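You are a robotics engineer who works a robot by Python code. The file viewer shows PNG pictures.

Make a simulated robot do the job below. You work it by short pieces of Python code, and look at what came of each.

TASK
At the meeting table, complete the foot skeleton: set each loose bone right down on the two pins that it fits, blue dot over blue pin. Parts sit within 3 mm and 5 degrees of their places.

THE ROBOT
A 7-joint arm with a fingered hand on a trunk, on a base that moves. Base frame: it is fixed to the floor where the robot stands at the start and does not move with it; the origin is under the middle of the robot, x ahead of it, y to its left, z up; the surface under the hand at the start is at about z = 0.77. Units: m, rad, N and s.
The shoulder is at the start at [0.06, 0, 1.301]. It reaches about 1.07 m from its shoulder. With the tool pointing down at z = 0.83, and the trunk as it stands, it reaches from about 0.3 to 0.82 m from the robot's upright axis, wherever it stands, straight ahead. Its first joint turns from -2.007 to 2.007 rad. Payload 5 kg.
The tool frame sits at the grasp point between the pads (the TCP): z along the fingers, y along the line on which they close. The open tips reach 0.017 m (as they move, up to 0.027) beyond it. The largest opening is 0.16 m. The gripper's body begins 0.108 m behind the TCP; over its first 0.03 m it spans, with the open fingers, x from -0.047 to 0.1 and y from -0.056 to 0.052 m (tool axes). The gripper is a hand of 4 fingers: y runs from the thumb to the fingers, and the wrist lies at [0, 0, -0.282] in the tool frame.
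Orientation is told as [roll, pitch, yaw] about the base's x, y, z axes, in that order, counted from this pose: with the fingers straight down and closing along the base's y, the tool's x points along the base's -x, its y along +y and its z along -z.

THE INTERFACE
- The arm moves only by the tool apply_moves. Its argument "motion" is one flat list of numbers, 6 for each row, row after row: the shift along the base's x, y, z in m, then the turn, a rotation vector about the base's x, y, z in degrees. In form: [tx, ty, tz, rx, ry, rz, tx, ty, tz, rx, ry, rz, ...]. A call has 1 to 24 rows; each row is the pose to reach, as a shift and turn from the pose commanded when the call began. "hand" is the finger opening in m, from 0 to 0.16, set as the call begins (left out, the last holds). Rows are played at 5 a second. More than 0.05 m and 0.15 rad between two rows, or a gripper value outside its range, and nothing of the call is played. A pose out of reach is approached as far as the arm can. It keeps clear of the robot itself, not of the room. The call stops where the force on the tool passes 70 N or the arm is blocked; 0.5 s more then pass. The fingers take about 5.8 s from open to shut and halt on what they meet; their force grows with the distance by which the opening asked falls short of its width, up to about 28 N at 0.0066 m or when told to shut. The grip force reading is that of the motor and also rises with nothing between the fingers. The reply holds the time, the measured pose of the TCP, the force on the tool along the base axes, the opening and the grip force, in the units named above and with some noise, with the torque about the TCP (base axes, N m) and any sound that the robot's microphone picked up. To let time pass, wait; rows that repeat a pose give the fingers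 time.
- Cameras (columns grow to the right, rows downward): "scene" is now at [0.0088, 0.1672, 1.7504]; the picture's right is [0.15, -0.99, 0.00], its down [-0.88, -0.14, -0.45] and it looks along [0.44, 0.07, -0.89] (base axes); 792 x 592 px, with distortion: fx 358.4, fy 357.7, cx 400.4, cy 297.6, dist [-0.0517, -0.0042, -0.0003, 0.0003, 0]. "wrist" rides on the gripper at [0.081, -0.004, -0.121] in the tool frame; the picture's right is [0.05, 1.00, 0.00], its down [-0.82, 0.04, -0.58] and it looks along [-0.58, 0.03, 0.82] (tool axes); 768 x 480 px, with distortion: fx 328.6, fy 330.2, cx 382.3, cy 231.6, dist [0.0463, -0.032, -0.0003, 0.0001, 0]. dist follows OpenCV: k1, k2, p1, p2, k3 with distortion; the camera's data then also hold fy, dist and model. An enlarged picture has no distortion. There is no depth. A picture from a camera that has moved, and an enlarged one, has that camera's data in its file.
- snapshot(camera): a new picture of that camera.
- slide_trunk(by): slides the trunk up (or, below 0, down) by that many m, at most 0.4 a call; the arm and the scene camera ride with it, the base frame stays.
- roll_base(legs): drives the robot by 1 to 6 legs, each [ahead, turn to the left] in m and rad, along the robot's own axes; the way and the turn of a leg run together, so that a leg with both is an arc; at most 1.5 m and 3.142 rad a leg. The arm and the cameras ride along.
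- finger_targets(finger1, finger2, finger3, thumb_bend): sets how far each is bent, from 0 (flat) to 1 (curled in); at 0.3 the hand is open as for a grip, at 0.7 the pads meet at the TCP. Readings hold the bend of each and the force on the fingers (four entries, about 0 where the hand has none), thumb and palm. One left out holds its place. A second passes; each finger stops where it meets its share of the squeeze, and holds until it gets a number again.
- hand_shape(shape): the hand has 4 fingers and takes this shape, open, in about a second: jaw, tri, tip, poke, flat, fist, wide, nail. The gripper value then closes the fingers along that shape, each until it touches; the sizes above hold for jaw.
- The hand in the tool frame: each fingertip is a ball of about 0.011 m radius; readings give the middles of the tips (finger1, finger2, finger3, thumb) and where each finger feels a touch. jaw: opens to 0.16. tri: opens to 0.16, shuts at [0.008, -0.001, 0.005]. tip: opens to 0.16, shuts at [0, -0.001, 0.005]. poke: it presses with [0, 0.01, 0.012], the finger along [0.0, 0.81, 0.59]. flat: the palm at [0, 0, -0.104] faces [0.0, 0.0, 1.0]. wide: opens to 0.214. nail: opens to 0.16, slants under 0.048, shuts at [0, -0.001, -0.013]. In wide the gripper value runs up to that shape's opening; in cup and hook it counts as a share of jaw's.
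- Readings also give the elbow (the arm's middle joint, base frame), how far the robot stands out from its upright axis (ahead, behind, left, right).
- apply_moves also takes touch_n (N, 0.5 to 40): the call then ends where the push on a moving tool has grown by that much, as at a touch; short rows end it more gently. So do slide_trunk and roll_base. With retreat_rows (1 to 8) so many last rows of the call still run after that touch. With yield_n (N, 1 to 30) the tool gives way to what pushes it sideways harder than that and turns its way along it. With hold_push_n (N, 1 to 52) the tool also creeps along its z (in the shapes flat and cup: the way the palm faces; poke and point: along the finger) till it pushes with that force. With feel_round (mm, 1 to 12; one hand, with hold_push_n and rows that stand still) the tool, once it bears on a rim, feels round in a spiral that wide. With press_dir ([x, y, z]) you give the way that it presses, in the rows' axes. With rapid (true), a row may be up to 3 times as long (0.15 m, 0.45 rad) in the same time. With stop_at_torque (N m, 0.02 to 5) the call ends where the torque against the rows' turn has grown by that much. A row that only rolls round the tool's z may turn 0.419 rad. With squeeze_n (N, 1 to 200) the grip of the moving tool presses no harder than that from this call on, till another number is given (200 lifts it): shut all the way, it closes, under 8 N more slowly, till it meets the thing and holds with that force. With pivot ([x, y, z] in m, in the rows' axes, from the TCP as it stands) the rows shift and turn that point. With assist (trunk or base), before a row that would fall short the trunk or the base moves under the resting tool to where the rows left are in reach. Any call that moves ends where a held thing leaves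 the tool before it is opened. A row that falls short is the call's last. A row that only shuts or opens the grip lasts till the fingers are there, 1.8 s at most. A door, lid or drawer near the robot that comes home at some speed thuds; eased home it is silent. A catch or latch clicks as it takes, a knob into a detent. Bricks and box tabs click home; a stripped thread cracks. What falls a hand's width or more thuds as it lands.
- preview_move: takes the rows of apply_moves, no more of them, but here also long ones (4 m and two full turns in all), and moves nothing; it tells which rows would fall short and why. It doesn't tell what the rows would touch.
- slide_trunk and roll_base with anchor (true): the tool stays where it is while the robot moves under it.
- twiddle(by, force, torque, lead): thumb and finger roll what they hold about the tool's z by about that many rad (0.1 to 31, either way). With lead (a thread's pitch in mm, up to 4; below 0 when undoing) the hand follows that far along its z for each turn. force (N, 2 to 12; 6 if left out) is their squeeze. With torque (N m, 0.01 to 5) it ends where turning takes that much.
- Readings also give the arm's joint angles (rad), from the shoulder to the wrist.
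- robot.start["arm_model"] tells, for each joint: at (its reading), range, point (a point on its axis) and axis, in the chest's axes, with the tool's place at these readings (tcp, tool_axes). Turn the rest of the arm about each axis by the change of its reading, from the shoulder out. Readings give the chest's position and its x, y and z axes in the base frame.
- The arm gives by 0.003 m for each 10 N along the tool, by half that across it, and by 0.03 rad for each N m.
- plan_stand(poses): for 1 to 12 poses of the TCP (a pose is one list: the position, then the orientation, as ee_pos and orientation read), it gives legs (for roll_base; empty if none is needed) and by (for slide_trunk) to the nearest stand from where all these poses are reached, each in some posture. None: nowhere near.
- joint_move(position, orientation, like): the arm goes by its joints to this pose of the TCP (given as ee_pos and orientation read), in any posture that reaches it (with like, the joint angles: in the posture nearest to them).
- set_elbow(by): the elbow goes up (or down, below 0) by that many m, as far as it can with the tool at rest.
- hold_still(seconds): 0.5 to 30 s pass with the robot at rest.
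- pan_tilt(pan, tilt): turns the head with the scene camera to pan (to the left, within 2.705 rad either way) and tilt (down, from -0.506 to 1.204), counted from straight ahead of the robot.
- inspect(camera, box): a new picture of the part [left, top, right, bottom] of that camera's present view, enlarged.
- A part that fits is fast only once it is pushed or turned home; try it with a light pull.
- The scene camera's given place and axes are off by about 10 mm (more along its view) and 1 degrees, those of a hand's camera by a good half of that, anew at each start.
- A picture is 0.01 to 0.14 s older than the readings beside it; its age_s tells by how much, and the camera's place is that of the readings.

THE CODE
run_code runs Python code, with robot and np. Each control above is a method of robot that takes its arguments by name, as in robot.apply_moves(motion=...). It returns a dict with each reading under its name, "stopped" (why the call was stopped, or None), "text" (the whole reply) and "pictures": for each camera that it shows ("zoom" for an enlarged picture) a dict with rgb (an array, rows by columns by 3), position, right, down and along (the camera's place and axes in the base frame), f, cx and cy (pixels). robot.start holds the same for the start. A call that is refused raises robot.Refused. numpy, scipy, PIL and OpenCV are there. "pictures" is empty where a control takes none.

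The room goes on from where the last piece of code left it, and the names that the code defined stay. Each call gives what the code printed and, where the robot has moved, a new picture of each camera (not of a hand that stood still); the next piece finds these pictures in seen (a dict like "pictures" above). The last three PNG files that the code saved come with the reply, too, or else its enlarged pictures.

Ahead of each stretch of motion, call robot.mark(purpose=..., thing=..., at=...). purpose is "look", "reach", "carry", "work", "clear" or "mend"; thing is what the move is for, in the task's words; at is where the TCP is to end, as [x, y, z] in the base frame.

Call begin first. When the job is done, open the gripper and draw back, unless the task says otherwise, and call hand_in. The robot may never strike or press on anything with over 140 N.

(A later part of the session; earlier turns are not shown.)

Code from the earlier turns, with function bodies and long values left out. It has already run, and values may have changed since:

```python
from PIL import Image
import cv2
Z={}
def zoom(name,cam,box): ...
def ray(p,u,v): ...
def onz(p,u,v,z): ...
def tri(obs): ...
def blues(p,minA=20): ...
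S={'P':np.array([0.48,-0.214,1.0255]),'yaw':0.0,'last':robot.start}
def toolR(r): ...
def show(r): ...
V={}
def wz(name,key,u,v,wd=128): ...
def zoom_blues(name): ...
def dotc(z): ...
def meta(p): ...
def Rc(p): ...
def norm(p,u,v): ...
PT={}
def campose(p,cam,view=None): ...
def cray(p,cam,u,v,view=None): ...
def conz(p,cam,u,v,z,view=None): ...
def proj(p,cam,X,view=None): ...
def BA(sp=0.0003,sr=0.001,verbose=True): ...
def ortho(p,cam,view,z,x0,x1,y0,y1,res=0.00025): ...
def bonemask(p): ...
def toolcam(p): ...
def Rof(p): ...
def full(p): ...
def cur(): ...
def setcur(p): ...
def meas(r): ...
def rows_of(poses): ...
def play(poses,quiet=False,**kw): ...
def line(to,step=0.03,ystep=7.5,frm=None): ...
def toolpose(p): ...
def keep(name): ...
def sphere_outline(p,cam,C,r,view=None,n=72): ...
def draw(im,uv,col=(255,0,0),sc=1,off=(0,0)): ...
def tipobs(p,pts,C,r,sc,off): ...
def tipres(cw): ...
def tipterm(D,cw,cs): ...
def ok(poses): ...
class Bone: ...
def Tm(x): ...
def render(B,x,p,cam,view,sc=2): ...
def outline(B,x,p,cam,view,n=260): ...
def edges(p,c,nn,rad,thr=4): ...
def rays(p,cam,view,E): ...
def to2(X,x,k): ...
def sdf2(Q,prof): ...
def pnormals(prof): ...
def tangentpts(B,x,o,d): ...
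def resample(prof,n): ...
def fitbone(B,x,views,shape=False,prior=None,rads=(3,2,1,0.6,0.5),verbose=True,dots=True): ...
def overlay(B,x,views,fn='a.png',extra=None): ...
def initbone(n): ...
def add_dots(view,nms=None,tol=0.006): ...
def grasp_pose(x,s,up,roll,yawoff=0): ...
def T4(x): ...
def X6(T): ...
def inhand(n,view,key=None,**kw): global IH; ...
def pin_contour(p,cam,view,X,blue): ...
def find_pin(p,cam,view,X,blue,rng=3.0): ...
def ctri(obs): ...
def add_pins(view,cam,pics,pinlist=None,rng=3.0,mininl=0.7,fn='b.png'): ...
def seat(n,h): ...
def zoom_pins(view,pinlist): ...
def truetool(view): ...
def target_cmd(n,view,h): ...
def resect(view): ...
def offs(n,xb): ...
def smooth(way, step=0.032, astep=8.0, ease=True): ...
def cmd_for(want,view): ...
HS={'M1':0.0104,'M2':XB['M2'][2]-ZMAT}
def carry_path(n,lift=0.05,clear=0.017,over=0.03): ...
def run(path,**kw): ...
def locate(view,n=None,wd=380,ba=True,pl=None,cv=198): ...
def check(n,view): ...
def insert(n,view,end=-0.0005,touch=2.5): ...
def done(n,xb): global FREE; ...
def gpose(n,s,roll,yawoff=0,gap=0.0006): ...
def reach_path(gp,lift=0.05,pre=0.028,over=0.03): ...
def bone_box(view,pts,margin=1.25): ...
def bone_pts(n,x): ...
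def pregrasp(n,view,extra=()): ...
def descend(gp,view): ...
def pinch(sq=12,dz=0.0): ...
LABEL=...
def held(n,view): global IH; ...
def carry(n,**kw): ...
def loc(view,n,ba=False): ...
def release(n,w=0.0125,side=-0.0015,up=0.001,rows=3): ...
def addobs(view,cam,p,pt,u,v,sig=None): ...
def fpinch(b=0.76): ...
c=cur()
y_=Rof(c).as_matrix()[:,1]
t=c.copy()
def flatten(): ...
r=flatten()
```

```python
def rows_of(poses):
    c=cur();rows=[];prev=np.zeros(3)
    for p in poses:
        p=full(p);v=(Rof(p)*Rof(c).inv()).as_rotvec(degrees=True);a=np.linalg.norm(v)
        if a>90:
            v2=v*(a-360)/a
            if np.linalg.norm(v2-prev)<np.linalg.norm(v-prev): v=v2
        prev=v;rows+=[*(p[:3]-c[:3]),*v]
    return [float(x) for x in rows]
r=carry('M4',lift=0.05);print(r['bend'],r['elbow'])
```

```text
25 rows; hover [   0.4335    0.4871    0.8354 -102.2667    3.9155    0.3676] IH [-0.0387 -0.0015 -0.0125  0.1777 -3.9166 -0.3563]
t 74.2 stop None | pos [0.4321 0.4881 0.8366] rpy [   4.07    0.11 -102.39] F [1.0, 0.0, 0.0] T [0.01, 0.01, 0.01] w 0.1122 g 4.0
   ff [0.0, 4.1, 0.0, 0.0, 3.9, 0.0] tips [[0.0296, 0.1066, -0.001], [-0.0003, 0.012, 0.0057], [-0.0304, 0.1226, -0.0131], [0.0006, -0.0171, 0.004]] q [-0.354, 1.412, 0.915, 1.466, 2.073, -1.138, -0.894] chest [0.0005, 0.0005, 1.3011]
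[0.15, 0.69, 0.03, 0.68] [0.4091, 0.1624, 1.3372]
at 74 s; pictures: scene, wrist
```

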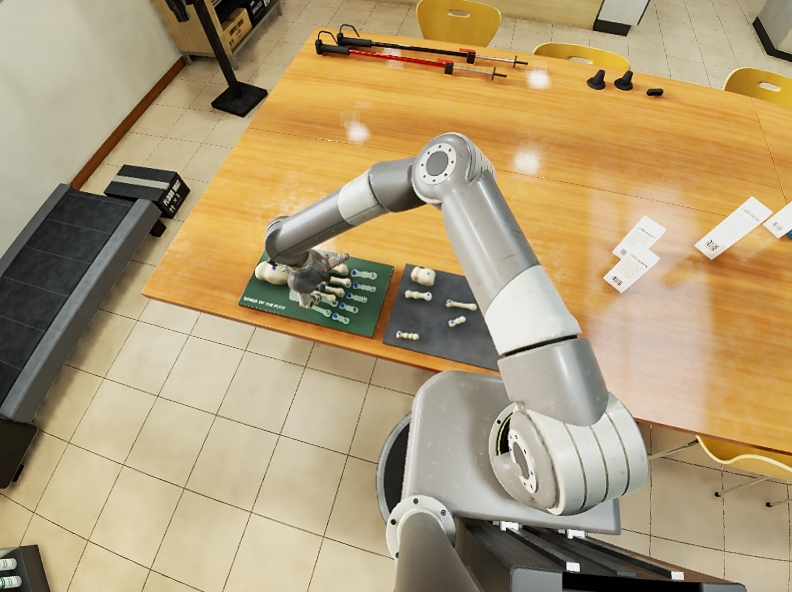

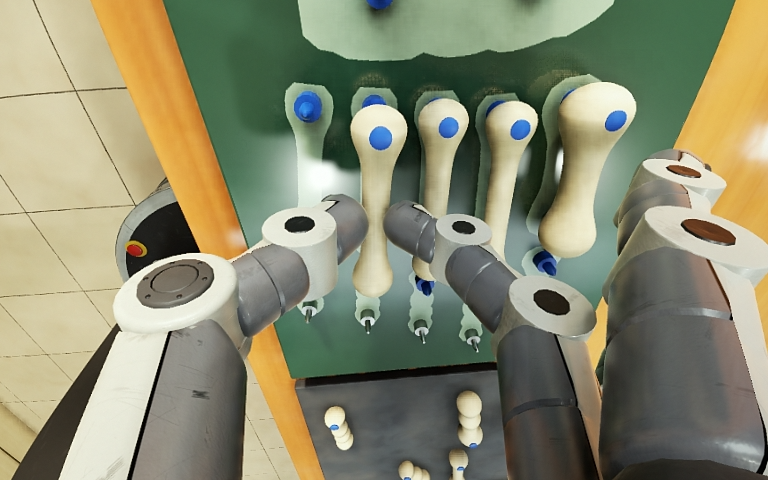

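```python
xb,T=loc('v23','M4',True);r=insert('M4','v23',end=0.0015)
```

```text
v23 tool by cam [   0.4354    0.4871    0.8371 -102.3155    3.9925    0.094 ] cmd [   0.4335    0.4871    0.8354 -102.2667    3.9155    0.3676] scene [0.0088 0.1676 1.7499]
v23 {'b_M5': (0.92, -0.08), 'b_T1': (0.75, -0.06), 's_T2': (0.88, -0.02), 's_T3': (0.88, -0.02), 's_T4': (0.88, -0.02), 's_T5': (0.83, -0.02)}
   p_M1 area ratio 1.17
   p_M2 area ratio 1.17
   p_M3 area ratio 1.15
chi2 154.4 dof 294
w [ 2.0042 -0.9039  5.7507 14.0493  1.0043  0.2762] +- [0.2344 0.3632 0.5291 0.8409 0.8541 0.7181]
s [-12.8657   0.6886  14.8033 -11.1092  -9.0396  27.7716] +- [2.0346 2.5187 0.9626 2.7194 2.2949 1.5385]
pose [-0.0388 -0.0016 -0.0122  0.1771 -4.122  -0.1834] sd [0.22 0.05 0.61 0.07 0.74 0.32] k 1.005 hd 10.03 mad 0.040 n 229 dots 1 ends -8.5 86.1
M4 over collars (along,across,up) blue [-0.57  0.17 26.61] steel [-0.57  0.08 26.73] yaw,roll,pitch [-0.07 -0.14 -0.09]
to [   0.4332    0.4865    0.8182 -102.2008    4.0557    0.4593]
t 76.1 stop None | pos [0.4324 0.4862 0.8188] rpy [   3.9     0.06 -101.93] F [-0.6, 0.6, 0.2] T [-0.02, 0.02, 0.01] w 0.1122 g 4.1
   ff [0.0, 4.0, 0.1, 0.1, 4.0, 0.1] tips [[0.0296, 0.1066, -0.001], [-0.0003, 0.012, 0.0057], [-0.0304, 0.1226, -0.0131], [0.0006, -0.0171, 0.004]] q [-0.361, 1.44, 0.901, 1.449, 2.049, -1.117, -0.902] chest [0.0004, 0.0005, 1.3011]
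at 76 s; pictures: scene, wrist, a.png
```

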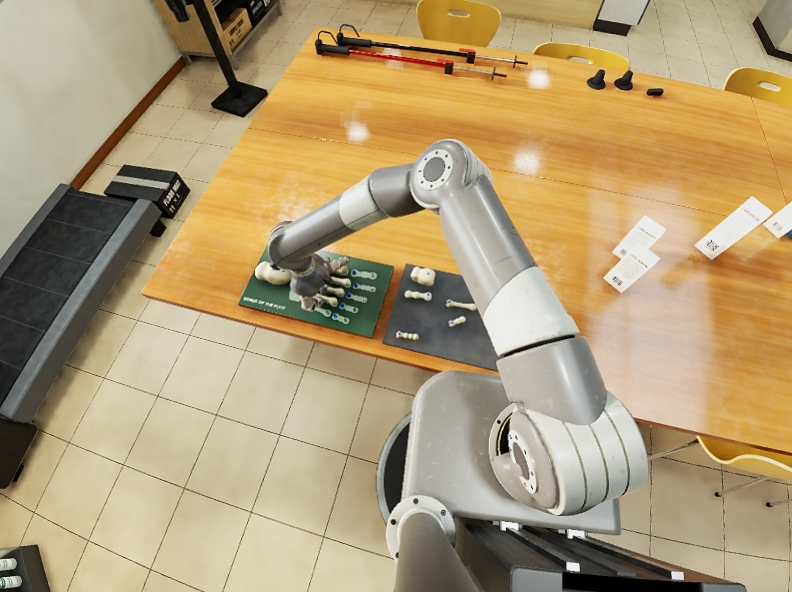

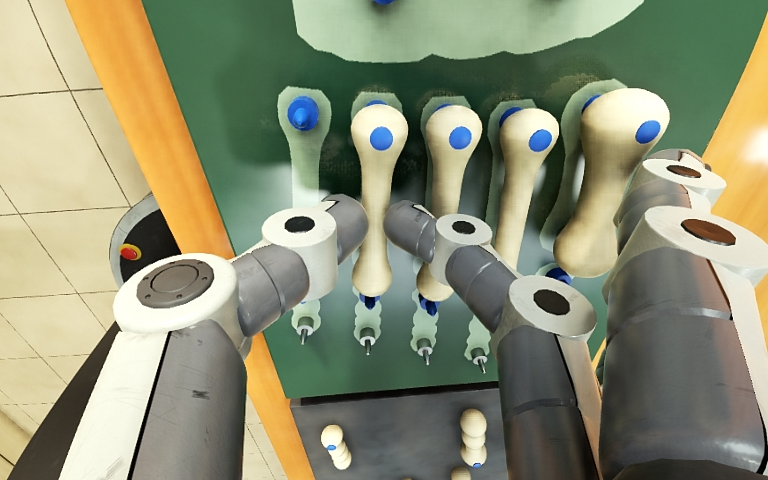

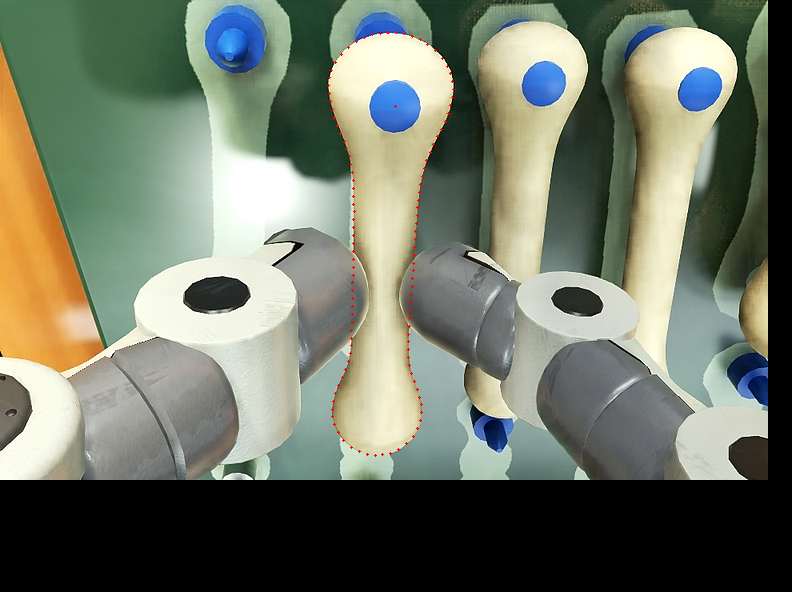

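```python
print(r.get('touch'));xb,T=loc('v24','M4')
def engaged(n,T,maxup=0.004):
    L=np.linalg.norm(PT['b_'+n]-PT['s_'+n]);a=T[:3,3];b=(T@[L,0,0,1])[:3]-[L,0,0]
    return max(a[2],b[2])<HS[n]+maxup and max(np.abs(a[:2]).max(),np.abs(b[:2]).max())<0.0012
if engaged('M4',T): r=release('M4',side=-0.001,up=0.0003)
```

```text
[None, [0.0002, 0.0036, 0.009], None, [0.0002, -0.0075, 0.0093]]
v24 tool by cam [   0.4333    0.4871    0.8194 -101.9453    4.1755    0.1367] cmd [   0.4332    0.4865    0.8182 -102.2008    4.0557    0.4593] scene [0.0087 0.1677 1.7499]
v24 {'b_M5': (0.92, -0.05), 's_T2': (0.88, 0.0), 's_T3': (0.9, -0.01), 's_T4': (0.88, -0.0), 's_T5': (0.85, -0.01)}
   p_M1 area ratio 1.2
   p_M2 area ratio 1.19
   p_M3 area ratio 1.17
resect [ 0.22 -1.22  0.04 -0.25  0.67 -0.48] res [0.3 0.9 0.2 0.4 0.5 0.4 0.6 1.1]
pose [-0.039  -0.0013 -0.0117 -0.1913 -4.308   0.5499] sd [0.15 0.05 0.43 0.07 0.74 0.24] k 1.005 hd 10.03 mad 0.046 n 229 dots 1 ends -8.5 86.1
M4 over collars (along,across,up) blue [0.91 0.05 9.75] steel [0.9  0.07 8.85] yaw,roll,pitch [ 0.02 -0.17  0.68]
t 77.6 stop None | pos [0.4317 0.4859 0.8197] rpy [   3.9     0.06 -101.93] F [-1.1, -0.4, 0.2] T [0.02, 0.01, -0.02] w 0.0113 g 0.0
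   ff [0.0, 0.0, 0.1, 0.1, 0.0, 0.1] tips [[0.0302, 0.1147, -0.0067], [-0.0003, 0.0155, 0.0075], [-0.0301, 0.1219, -0.012], [-0.0001, -0.0188, 0.0037]] q [-0.363, 1.44, 0.899, 1.45, 2.047, -1.117, -0.901] chest [0.0005, 0.0005, 1.3011]
None
at 78 s; pictures: scene, wrist, a.png
```

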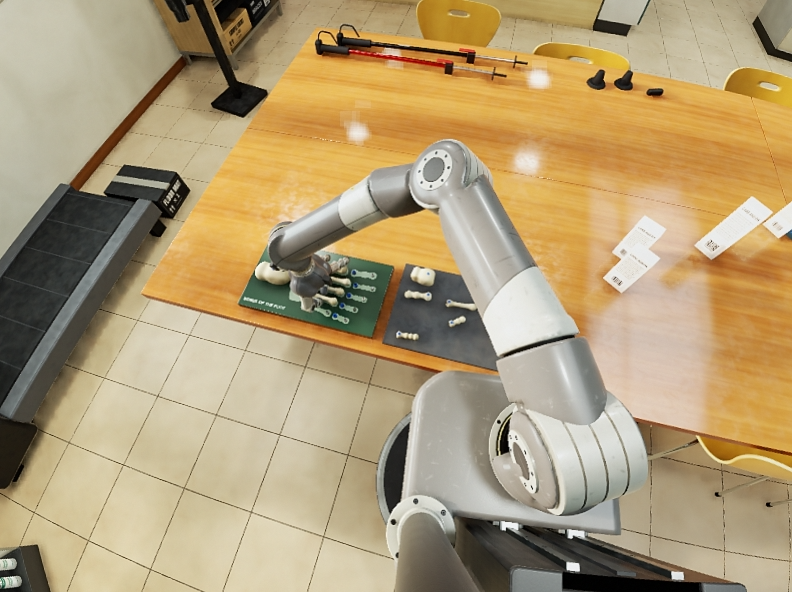

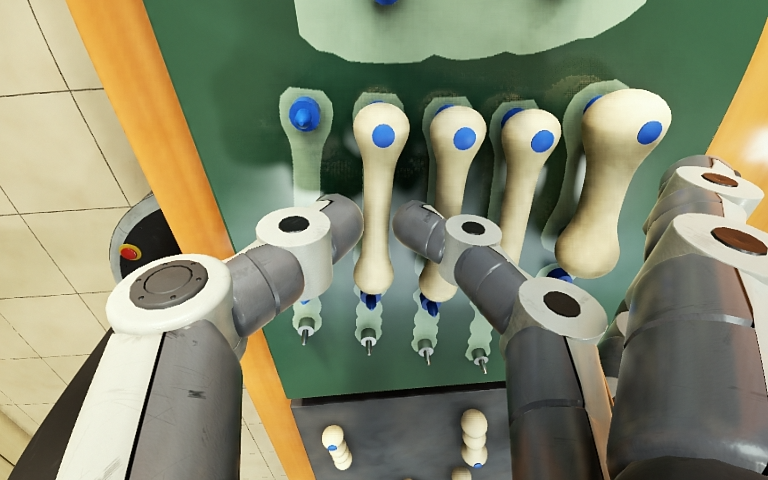

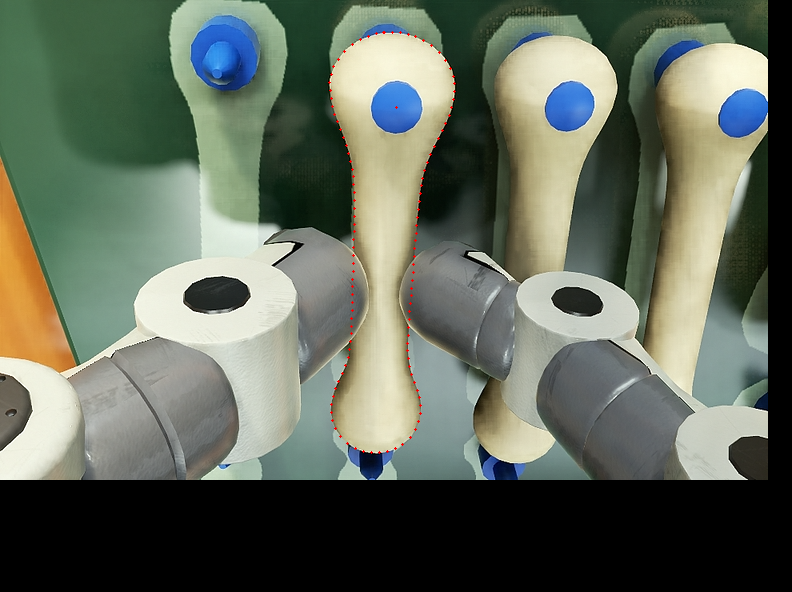

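```python
xb,T=loc('v25','M4');assert engaged('M4',T,0.001);done('M4',xb)
gp=gpose('M5',0.0355,4);path=reach_path(gp,over=0.035,pre=0.027)
robot.mark(purpose='reach',thing=LABEL['M5'],at=gp[:3].tolist())
r=run(path,hand=0.026);print(r['elbow'])
```

```text
v25 tool by cam [   0.4325    0.4862    0.8191 -101.9966    4.1074    0.0376] cmd [   0.4322    0.4867    0.8184 -102.2008    4.0557    0.4593] scene [0.0089 0.1676 1.7499]
v25 {'b_M5': (0.92, -0.08), 's_T2': (0.88, -0.01), 's_T3': (0.88, -0.02), 's_T4': (0.88, -0.02), 's_T5': (0.85, -0.02)}
   p_M1 area ratio 1.18
   p_M2 area ratio 1.17
   p_M3 area ratio 1.15
resect [ 0.23 -0.17  0.    0.49 -0.25  0.51] res [0.1 0.6 0.1 0.5 0.1 1.6 0.5 1.5]
pose [-0.0391 -0.0006 -0.0142 -0.1337 -4.2943 -0.2128] sd [0.23 0.05 0.65 0.07 0.74 0.34] k 1.005 hd 10.03 mad 0.045 n 260 dots 1 ends -8.5 86.1
M4 over collars (along,across,up) blue [0.71 0.23 6.85] steel [0.71 0.26 7.02] yaw,roll,pitch [ 0.02 -0.18 -0.13]
17 rows to [  0.4668   0.0836   0.8264 -93.0833   4.       0.    ]
t 81.6 stop None | pos [0.467  0.0831 0.828 ] rpy [  3.67  -0.46 -93.05] F [-0.1, 0.4, 0.2] T [0.02, -0.04, 0.0] w 0.0248 g 0.2
   ff [0.0, 0.0, 0.1, 0.1, 0.1, 0.0] tips [[0.0291, 0.1242, -0.0135], [0.0007, 0.0234, 0.0065], [-0.0301, 0.1219, -0.012], [0.0002, -0.0256, 0.0045]] q [0.538, 1.213, 0.773, 2.149, 1.585, -0.846, -1.285] chest [0.0009, 0.0001, 1.2991]
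[0.3952, -0.1651, 1.409]
at 82 s; pictures: scene, wrist, a.png
```

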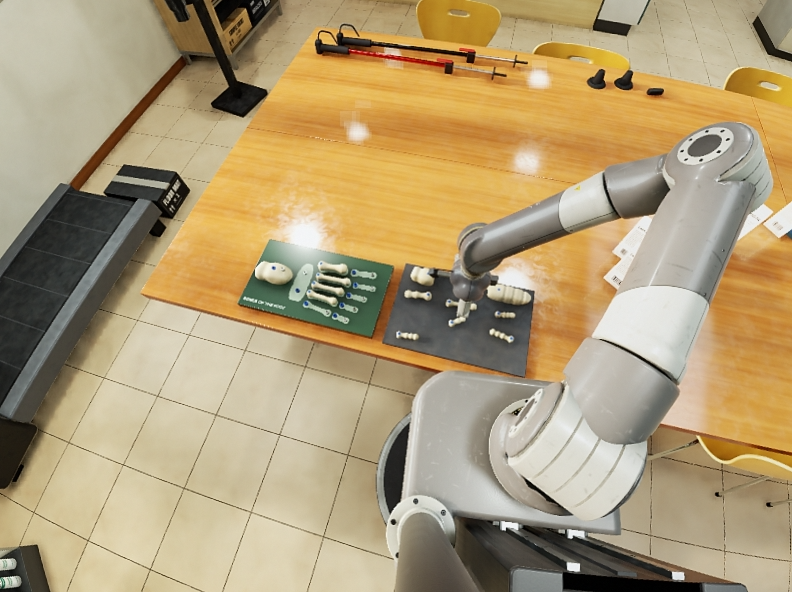

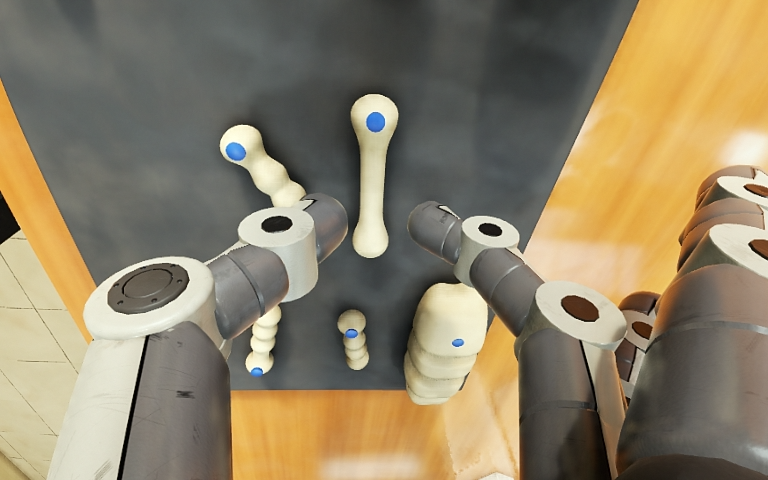

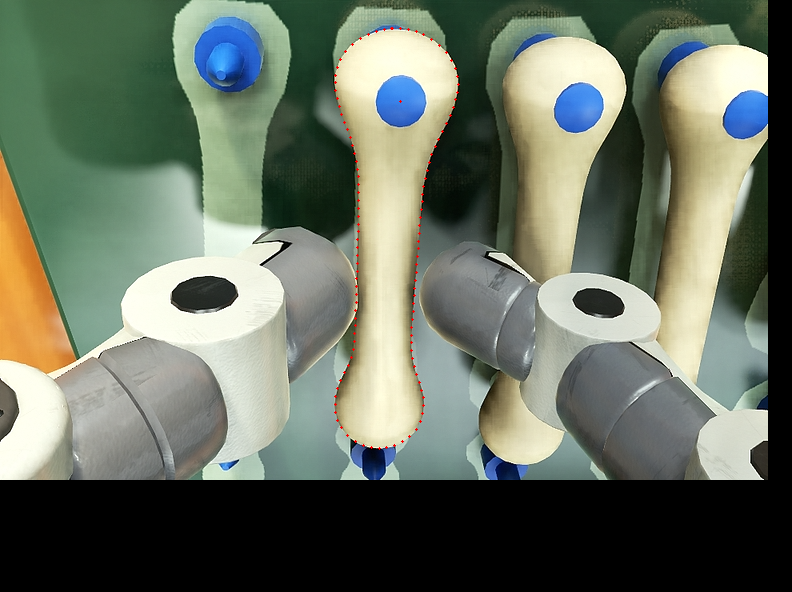

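```python
def descend(gp,view,**kw):
    gc=cmd_for(gp,view);m_=gc+[0,0,0.008,0,0,0];m0=gc+[0,0,0.018,0,0,0]
    r=play([m0,m_]+line(gc,0.002,frm=m_),touch_n=2.5,**kw)
    if r['stopped']: gc[2]=r['ee_pos'][2]+gc[2]-gp[2];setcur(gc)
    return r
def pinch(w=0.004,sq=8,dz=0.0):
    r=play([cur()+[0,0,dz,0,0,0]],hand=w,squeeze_n=sq);print(r.get('touch'));return r
pregrasp('M5','v26');wz('v26','mid',445,343,230);wz('v26','T5',262,165,170)
gp=gpose('M5',0.0355,4,gap=0.0007);r=descend(gp,'v26',hand=0.016)
if r['ee_pos'][2]<0.8015: r=pinch(dz=0.0005 if r['finger forces'][4]>1 else 0)
```

```text
v26 tool by cam [  0.467    0.0833   0.8285 -93.0717   3.8099  -0.3042] cmd [  0.4668   0.0836   0.8264 -93.0833   4.       0.    ] scene [0.0089 0.1674 1.7483]
[('mid', np.float64(1.08)), ('M5', np.float64(1.15)), ('T4', np.float64(1.32)), ('T5', np.float64(1.19))]
chi2 177.8 dof 334
w [ 2.1095 -0.8632  5.8032 14.2651  0.6763  0.4485] +- [0.2271 0.3617 0.5265 0.8239 0.8257 0.6936]
s [-13.096    0.933   14.8314 -10.8962  -8.8748  27.8198] +- [2.0107 2.5032 0.948  2.7074 2.2768 1.5271]
pose [  0.4684   0.1193   0.7877 -93.0007  -0.021    0.0969] sd [0.04 0.1  0.12 0.06 0.19 0.14] k 0.971 hd 10.29 mad 0.034 n 730 dots 2 ends -8.7 81.1
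HS 0.007672812587971145
t 84.1 stop stopped in row 6: the force on the tool changed by as much as was asked; the commanded pose now lies on the row's line, as far along as the tool got | pos [0.4678 0.0857 0.8003] rpy [  4.01  -0.29 -92.76] F [-0.6, -0.7, 0.0] T [-0.01, 0.02, -0.01] w 0.0163 g 0.0
   ff [0.0, 0.1, 0.0, 0.0, 0.3, 0.0] tips [[0.0298, 0.1194, -0.0108], [0.0005, 0.0177, 0.0057], [-0.0303, 0.125, -0.0149], [-0.0004, -0.0216, 0.0043]] q [0.522, 1.286, 0.742, 2.112, 1.497, -0.848, -1.241] chest [-0.0002, 0.001, 1.3001]
t 85.2 stop None | pos [0.4678 0.0857 0.8001] rpy [  4.01  -0.29 -92.76] F [-0.5, 0.2, -0.4] T [0.02, -0.01, 0.02] w 0.0082 g 8.0
   ff [0.1, 5.2, 0.1, 0.0, 5.0, 0.0] tips [[0.0304, 0.1096, -0.0028], [0.0006, 0.0126, 0.0039], [-0.0303, 0.1131, -0.0059], [-0.0004, -0.0149, 0.0032]] q [0.522, 1.286, 0.742, 2.112, 1.497, -0.848, -1.241] chest [-0.0002, 0.001, 1.3001]
[None, [-0.0003, 0.0052, 0.0084], None, [-0.0009, -0.0055, 0.0074]]
at 85 s; pictures: scene, wrist, b.png
```

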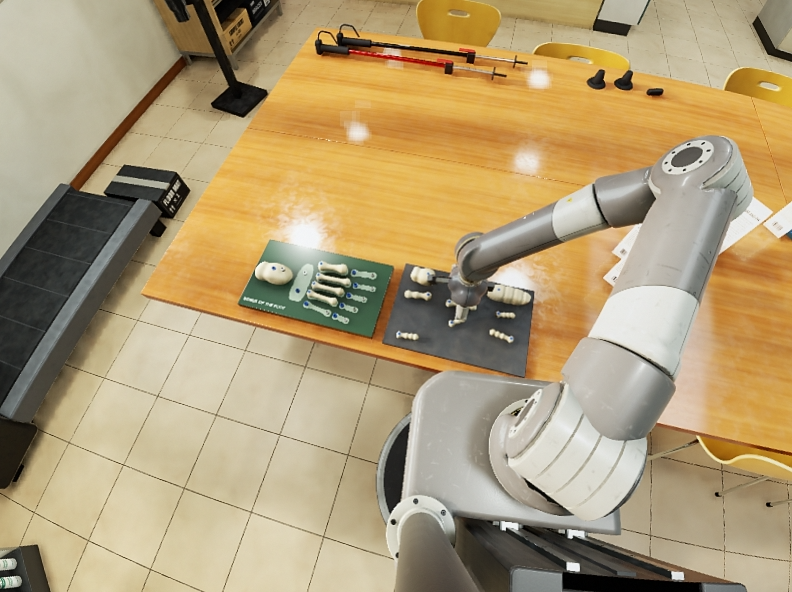

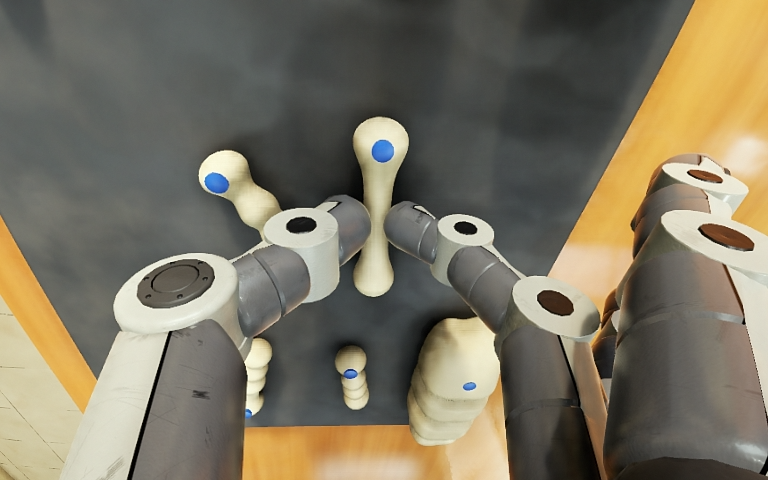

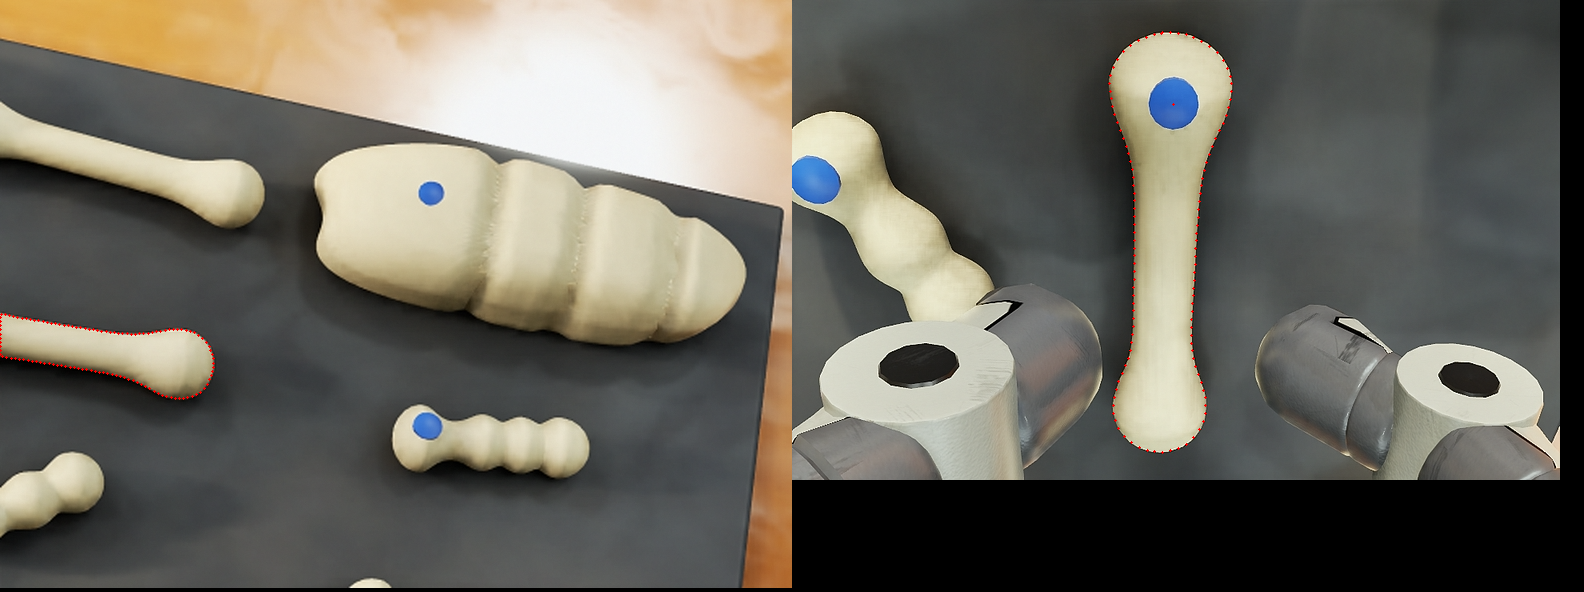

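```python
HS['M5']=0.0078;held('M5','v27');r=carry('M5',lift=0.06)
```

```text
v27 tool by cam [  0.4668   0.0854   0.7999 -92.745    4.1742  -0.2036] cmd [  0.4662   0.0845   0.7991 -92.89     4.1515   0.2797] scene [0.0088 0.1673 1.7495]
pose [-0.0345 -0.0005 -0.0114 -0.2588 -4.1615  0.1431] sd [0.13 0.05 0.37 0.07 0.72 0.23] k 0.971 hd 10.29 mad 0.030 n 222 dots 1 ends -8.7 81.1
moved in grasp [-0.5857  0.4176  0.6683  0.0181  0.0346 -0.138 ]
19 rows; hover [   0.4021    0.4987    0.8343 -105.9149    4.1608   -0.1615] IH [-0.0345 -0.0005 -0.0114 -0.2588 -4.1615  0.1431]
t 89.6 stop None | pos [0.4033 0.4995 0.8341] rpy [   3.95   -0.46 -105.83] F [0.2, 0.2, 0.3] T [0.02, 0.03, -0.02] w 0.0072 g 8.0
   ff [0.0, 5.5, 0.0, 0.0, 5.4, 0.0] tips [[0.0302, 0.0957, 0.0048], [-0.0003, 0.0123, 0.0061], [-0.031, 0.0997, 0.0027], [-0.0004, -0.0155, 0.0039]] q [-0.4, 1.414, 0.916, 1.484, 2.075, -1.152, -0.766] chest [-0.0002, 0.0012, 1.2999]
at 90 s; pictures: scene, wrist, a.png
```

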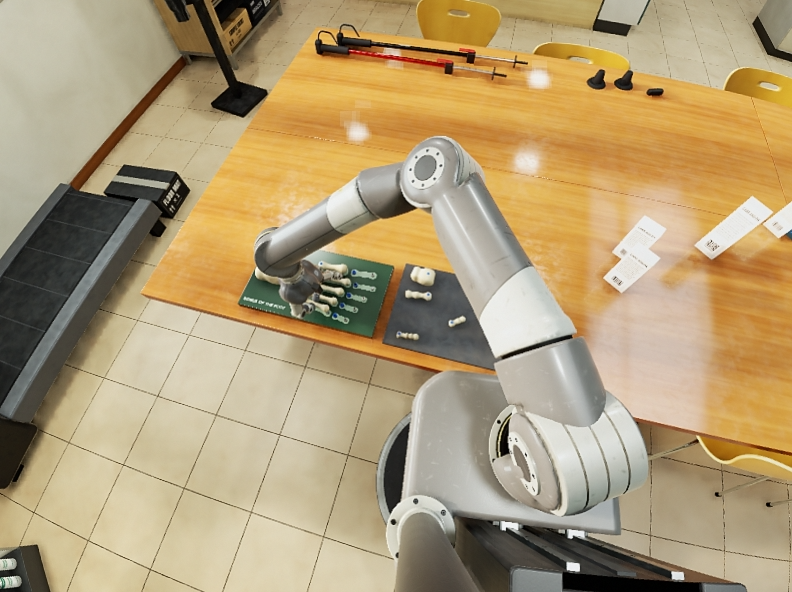

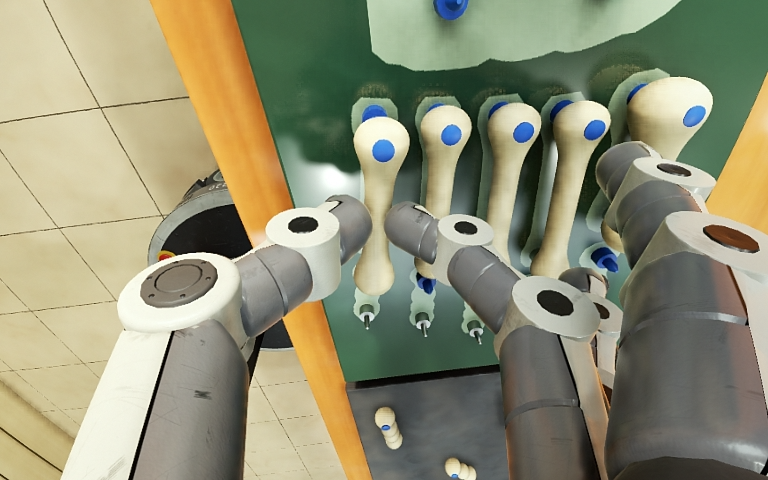

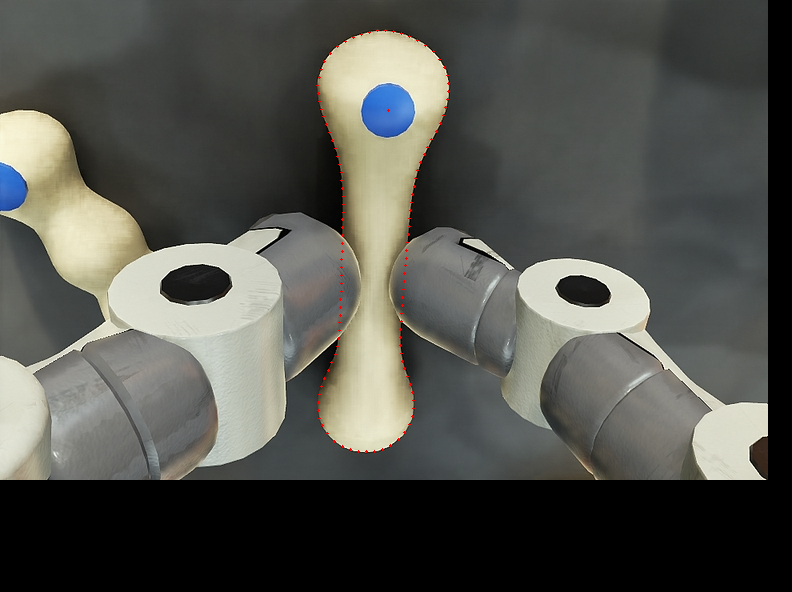

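```python
r=flatten()
```

```text
t 90.6 stop None | pos [0.4033 0.4994 0.8344] rpy [   3.84   -0.34 -105.94] F [0.3, 0.3, 0.0] T [-0.02, -0.02, 0.0] w 0.1121 g 5.8
   ff [0.0, 5.5, 0.0, 0.0, 5.4, 0.0] tips [[0.0304, 0.108, -0.0018], [-0.0003, 0.0123, 0.0061], [-0.0304, 0.1099, -0.0019], [-0.0004, -0.0155, 0.0039]] q [-0.4, 1.414, 0.916, 1.484, 2.073, -1.152, -0.766] chest [-0.0002, 0.0012, 1.2999]
[0.16, 0.69, 0.14, 0.68] [None, [-0.0006, 0.0053, 0.0081], None, [0.0002, -0.0055, 0.0074]]
at 91 s; pictures: scene, wrist
```

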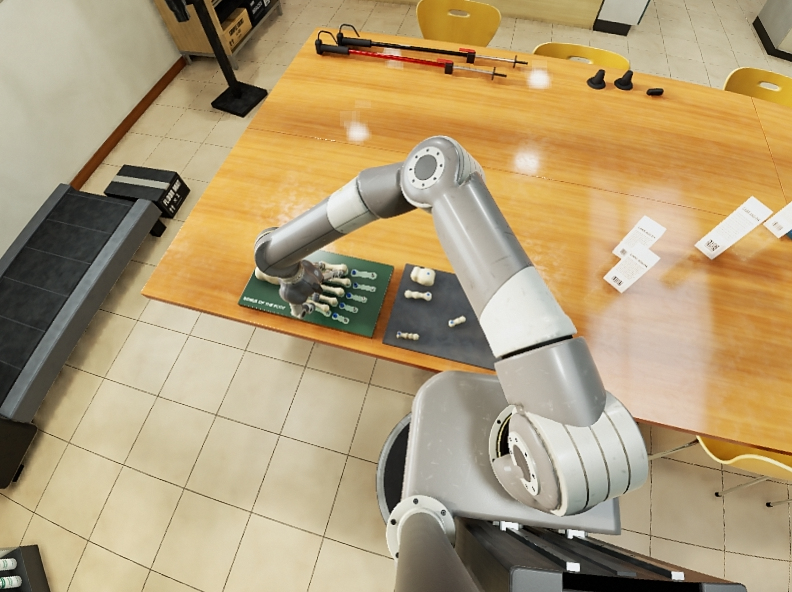

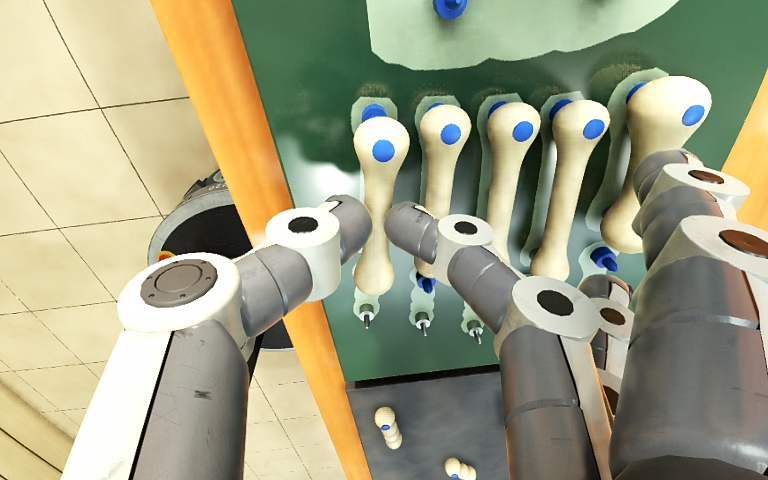

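```python
xb,T=loc('v28','M5',True);r=insert('M5','v28',end=0.001)
```

```text
v28 tool by cam [   0.4037    0.4982    0.8346 -105.9125    3.9348   -0.2936] cmd [   0.4021    0.4987    0.8343 -105.9149    4.1608   -0.1615] scene [0.0088 0.1677 1.7493]
v28 {'b_T1': (0.83, -0.04), 's_T3': (0.88, -0.02), 's_T4': (0.88, -0.02), 's_T5': (0.9, -0.01)}
   p_M1 area ratio 1.2
   p_M2 area ratio 1.19
   p_M3 area ratio 1.17
   p_M4 area ratio 1.16
chi2 182.8 dof 350
w [ 2.1049 -0.8676  5.822  14.2406  0.6633  0.5591] +- [0.2246 0.3614 0.5262 0.8188 0.8102 0.684 ]
s [-13.0848   0.7762  14.8647 -11.0293  -8.8773  27.9134] +- [2.0051 2.4891 0.9458 2.6956 2.2723 1.5246]
pose [-0.0346 -0.0002 -0.0116 -0.2639 -3.4572  0.2811] sd [0.14 0.05 0.38 0.07 0.72 0.23] k 0.971 hd 10.29 mad 0.038 n 221 dots 1 ends -8.7 81.1
M5 over collars (along,across,up) blue [-0.04  1.34 24.52] steel [-0.04  1.32 24.5 ] yaw,roll,pitch [-0.02  0.5   0.01]
to [   0.4009    0.499     0.8186 -105.8947    3.6579   -0.1722]
t 92.4 stop None | pos [0.401  0.4992 0.818 ] rpy [   3.38   -0.63 -105.94] F [-0.4, 0.6, -1.3] T [0.01, -0.04, 0.01] w 0.1136 g 5.6
   ff [0.0, 5.6, 0.1, 0.1, 5.5, 0.0] tips [[0.0296, 0.1099, -0.0034], [-0.0003, 0.0123, 0.0061], [-0.0302, 0.1105, -0.0027], [-0.0004, -0.0155, 0.0039]] q [-0.408, 1.443, 0.906, 1.459, 2.065, -1.14, -0.777] chest [-0.0002, 0.0014, 1.2998]
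at 92 s; pictures: scene, wrist, a.png
```

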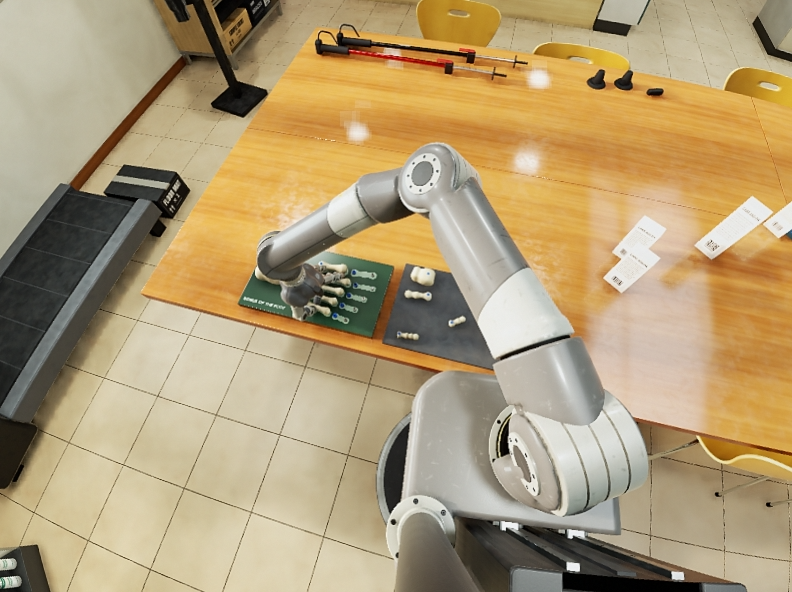

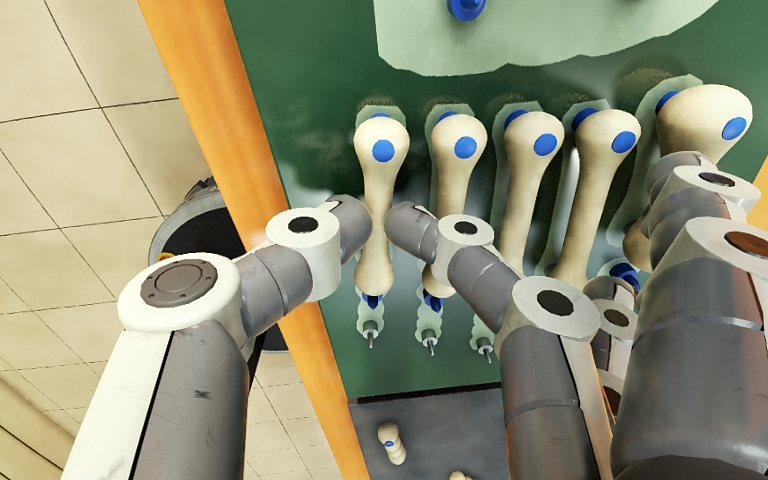

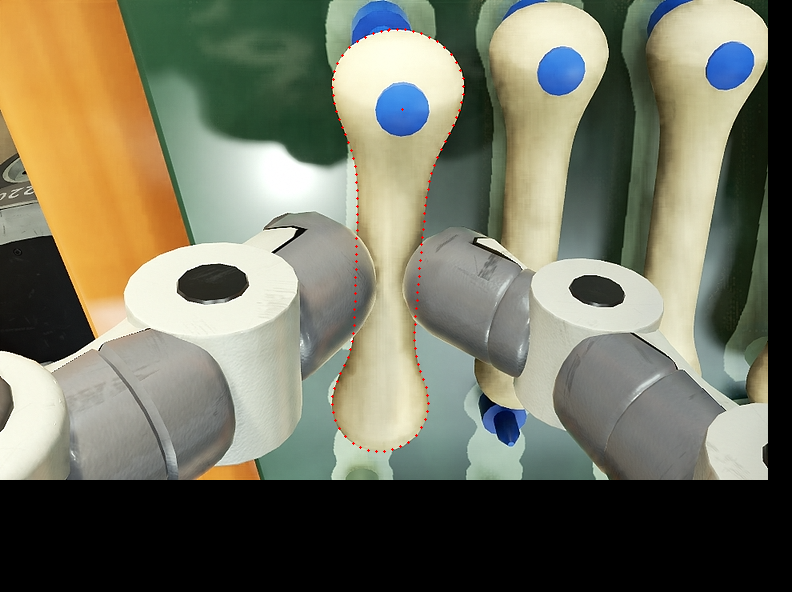

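```python
print(r.get('touch'));xb,T=loc('v29','M5')
if engaged('M5',T): r=release('M5',side=-0.0005,up=0.0006)
```

```text
[None, [0.0001, 0.0056, 0.008], None, [-0.0002, -0.0057, 0.0084]]
v29 tool by cam [   0.4015    0.5003    0.8178 -105.8639    3.4887   -0.5782] cmd [   0.4009    0.499     0.8186 -105.8947    3.6579   -0.1722] scene [0.0089 0.1679 1.7493]
v29 {'s_T3': (0.9, -0.01), 's_T4': (0.88, -0.01), 's_T5': (0.9, -0.01)}
   p_M2 area ratio 1.21
   p_M3 area ratio 1.19
   p_M4 area ratio 1.17
resect [-0.12 -1.57  0.92 -1.63 -0.09 -0.78] res [0.1 0.  0.1 1.  0.7 0.4]
pose [-0.0346 -0.0002 -0.0115 -0.2085 -3.2451  0.4466] sd [0.14 0.05 0.38 0.07 0.72 0.23] k 0.971 hd 10.29 mad 0.035 n 220 dots 1 ends -8.7 81.1
M5 over collars (along,across,up) blue [ 0.3  -0.62  8.98] steel [ 0.3  -0.52  9.23] yaw,roll,pitch [ 0.08  0.28 -0.21]
t 93.9 stop None | pos [0.3992 0.4997 0.8199] rpy [   3.5    -0.57 -105.94] F [0.1, 0.1, -0.6] T [-0.01, 0.0, 0.0] w 0.0128 g 0.1
   ff [0.0, 0.0, 0.0, 0.0, 0.0, 0.0] tips [[0.0291, 0.1202, -0.01], [-0.0001, 0.0166, 0.0064], [-0.0303, 0.1158, -0.0069], [0.0, -0.0187, 0.0039]] q [-0.408, 1.44, 0.908, 1.463, 2.065, -1.14, -0.775] chest [-0.0003, 0.0013, 1.2999]
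None
at 94 s; pictures: scene, wrist, a.png
```

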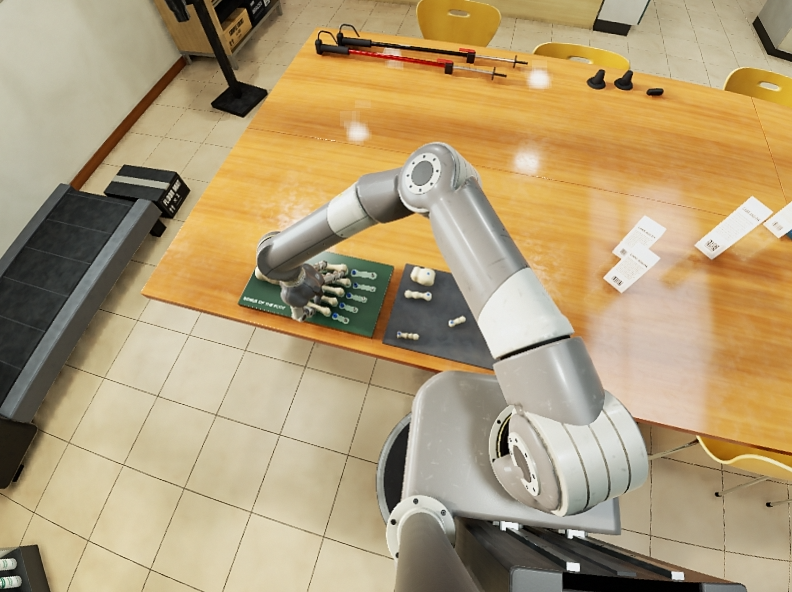

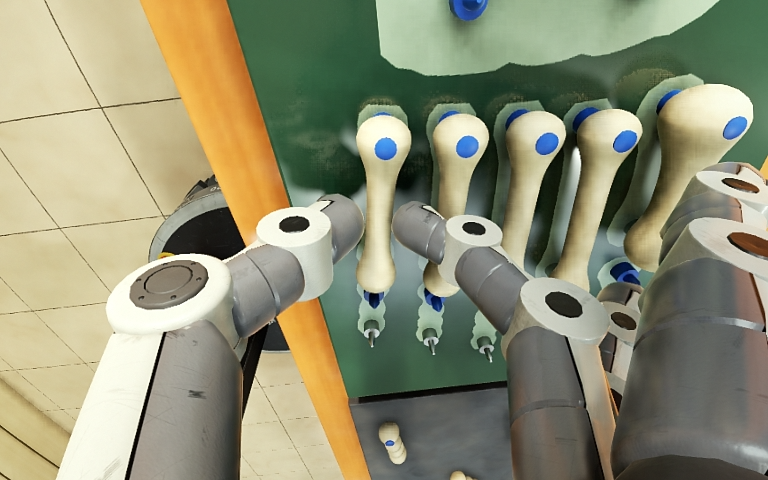

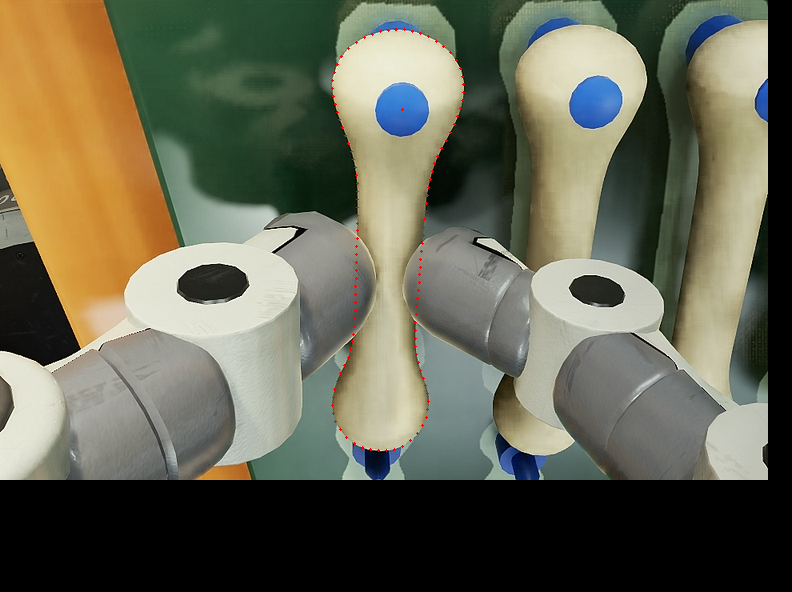

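```python
xb,T=loc('v30','M5');assert engaged('M5',T,0.001);done('M5',xb)
def ortho_frame(p,cam,view,x,z,s0,s1,t0,t1,res=0.0002):
    t,R=Tm([x[0],x[1],z,x[3],0,0]);S_,T_=np.meshgrid(np.arange(s0,s1,res),np.arange(t1,t0,-res))
    uv=proj(p,cam,t+np.outer(S_.ravel(),R[:,0])+np.outer(T_.ravel(),R[:,1]),view).reshape(*S_.shape,2).astype(np.float32)
    im=cv2.remap(np.ascontiguousarray(p['rgb']),uv[...,0],uv[...,1],cv2.INTER_CUBIC);return im
def grid(im,s0,t1,res=0.0002):
    im=im.copy()
    for s in np.arange(-0.1,0.15,0.01):
        for t in np.arange(-0.05,0.051,0.01): cv2.circle(im,(int(round((s-s0)/res)),int(round((t1-t)/res))),2 if abs(t)<1e-6 or abs(s)<1e-6 else 1,(255,0,0),-1)
    return im
o1=ortho_frame(Z['b1'],'s','s0',seat('mid',0),PT['b_mid'][2]-0.007,-0.045,0.11,-0.04,0.04)
xm=np.array([*PT['d_mid'],-100,0,0])
o2=ortho_frame(V['v16']['z']['mid'],'w','v16',xm,0.794,-0.045,0.11,-0.04,0.04)
o3=ortho_frame(Z['m2'],'s','s0',xm,0.794,-0.045,0.11,-0.04,0.04)
Image.fromarray(np.vstack([grid(o,-0.045,0.04) for o in(o1,o2,o3)])).save('a.png')
xt=np.array([*PT['d_talus'],80,0,0])
Image.fromarray(np.vstack([np.hstack([V['v5']['z']['talus']['rgb'],V['v10']['z']['talus']['rgb']]),np.hstack([V['v16']['z']['mid']['rgb'],V['v26']['z']['mid']['rgb']])])).save('b.png')
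```

```text
v30 tool by cam [   0.4009    0.4977    0.8194 -105.9295    3.4736   -0.592 ] cmd [   0.4005    0.4991    0.8192 -105.8947    3.6579   -0.1722] scene [0.0087 0.1677 1.7493]
v30 {'s_T3': (0.88, -0.04), 's_T4': (0.88, -0.04), 's_T5': (0.88, -0.03)}
   p_M1 area ratio 1.19
   p_M2 area ratio 1.18
   p_M3 area ratio 1.16
   p_M4 area ratio 1.14
resect [-0.33  0.81  0.02  0.43 -0.28 -0.33] res [0.4 0.1 0.7 0.8 0.2 1.  0.4]
pose [-0.0347  0.0007 -0.0135 -0.2682 -3.4863  0.4129] sd [0.14 0.05 0.38 0.07 0.72 0.23] k 0.971 hd 10.29 mad 0.039 n 260 dots 1 ends -8.7 81.1
M5 over collars (along,across,up) blue [ 0.41 -0.27  7.66] steel [ 0.41 -0.29  7.83] yaw,roll,pitch [-0.02 -0.   -0.14]
at 94 s; pictures: a.png, b.png
```

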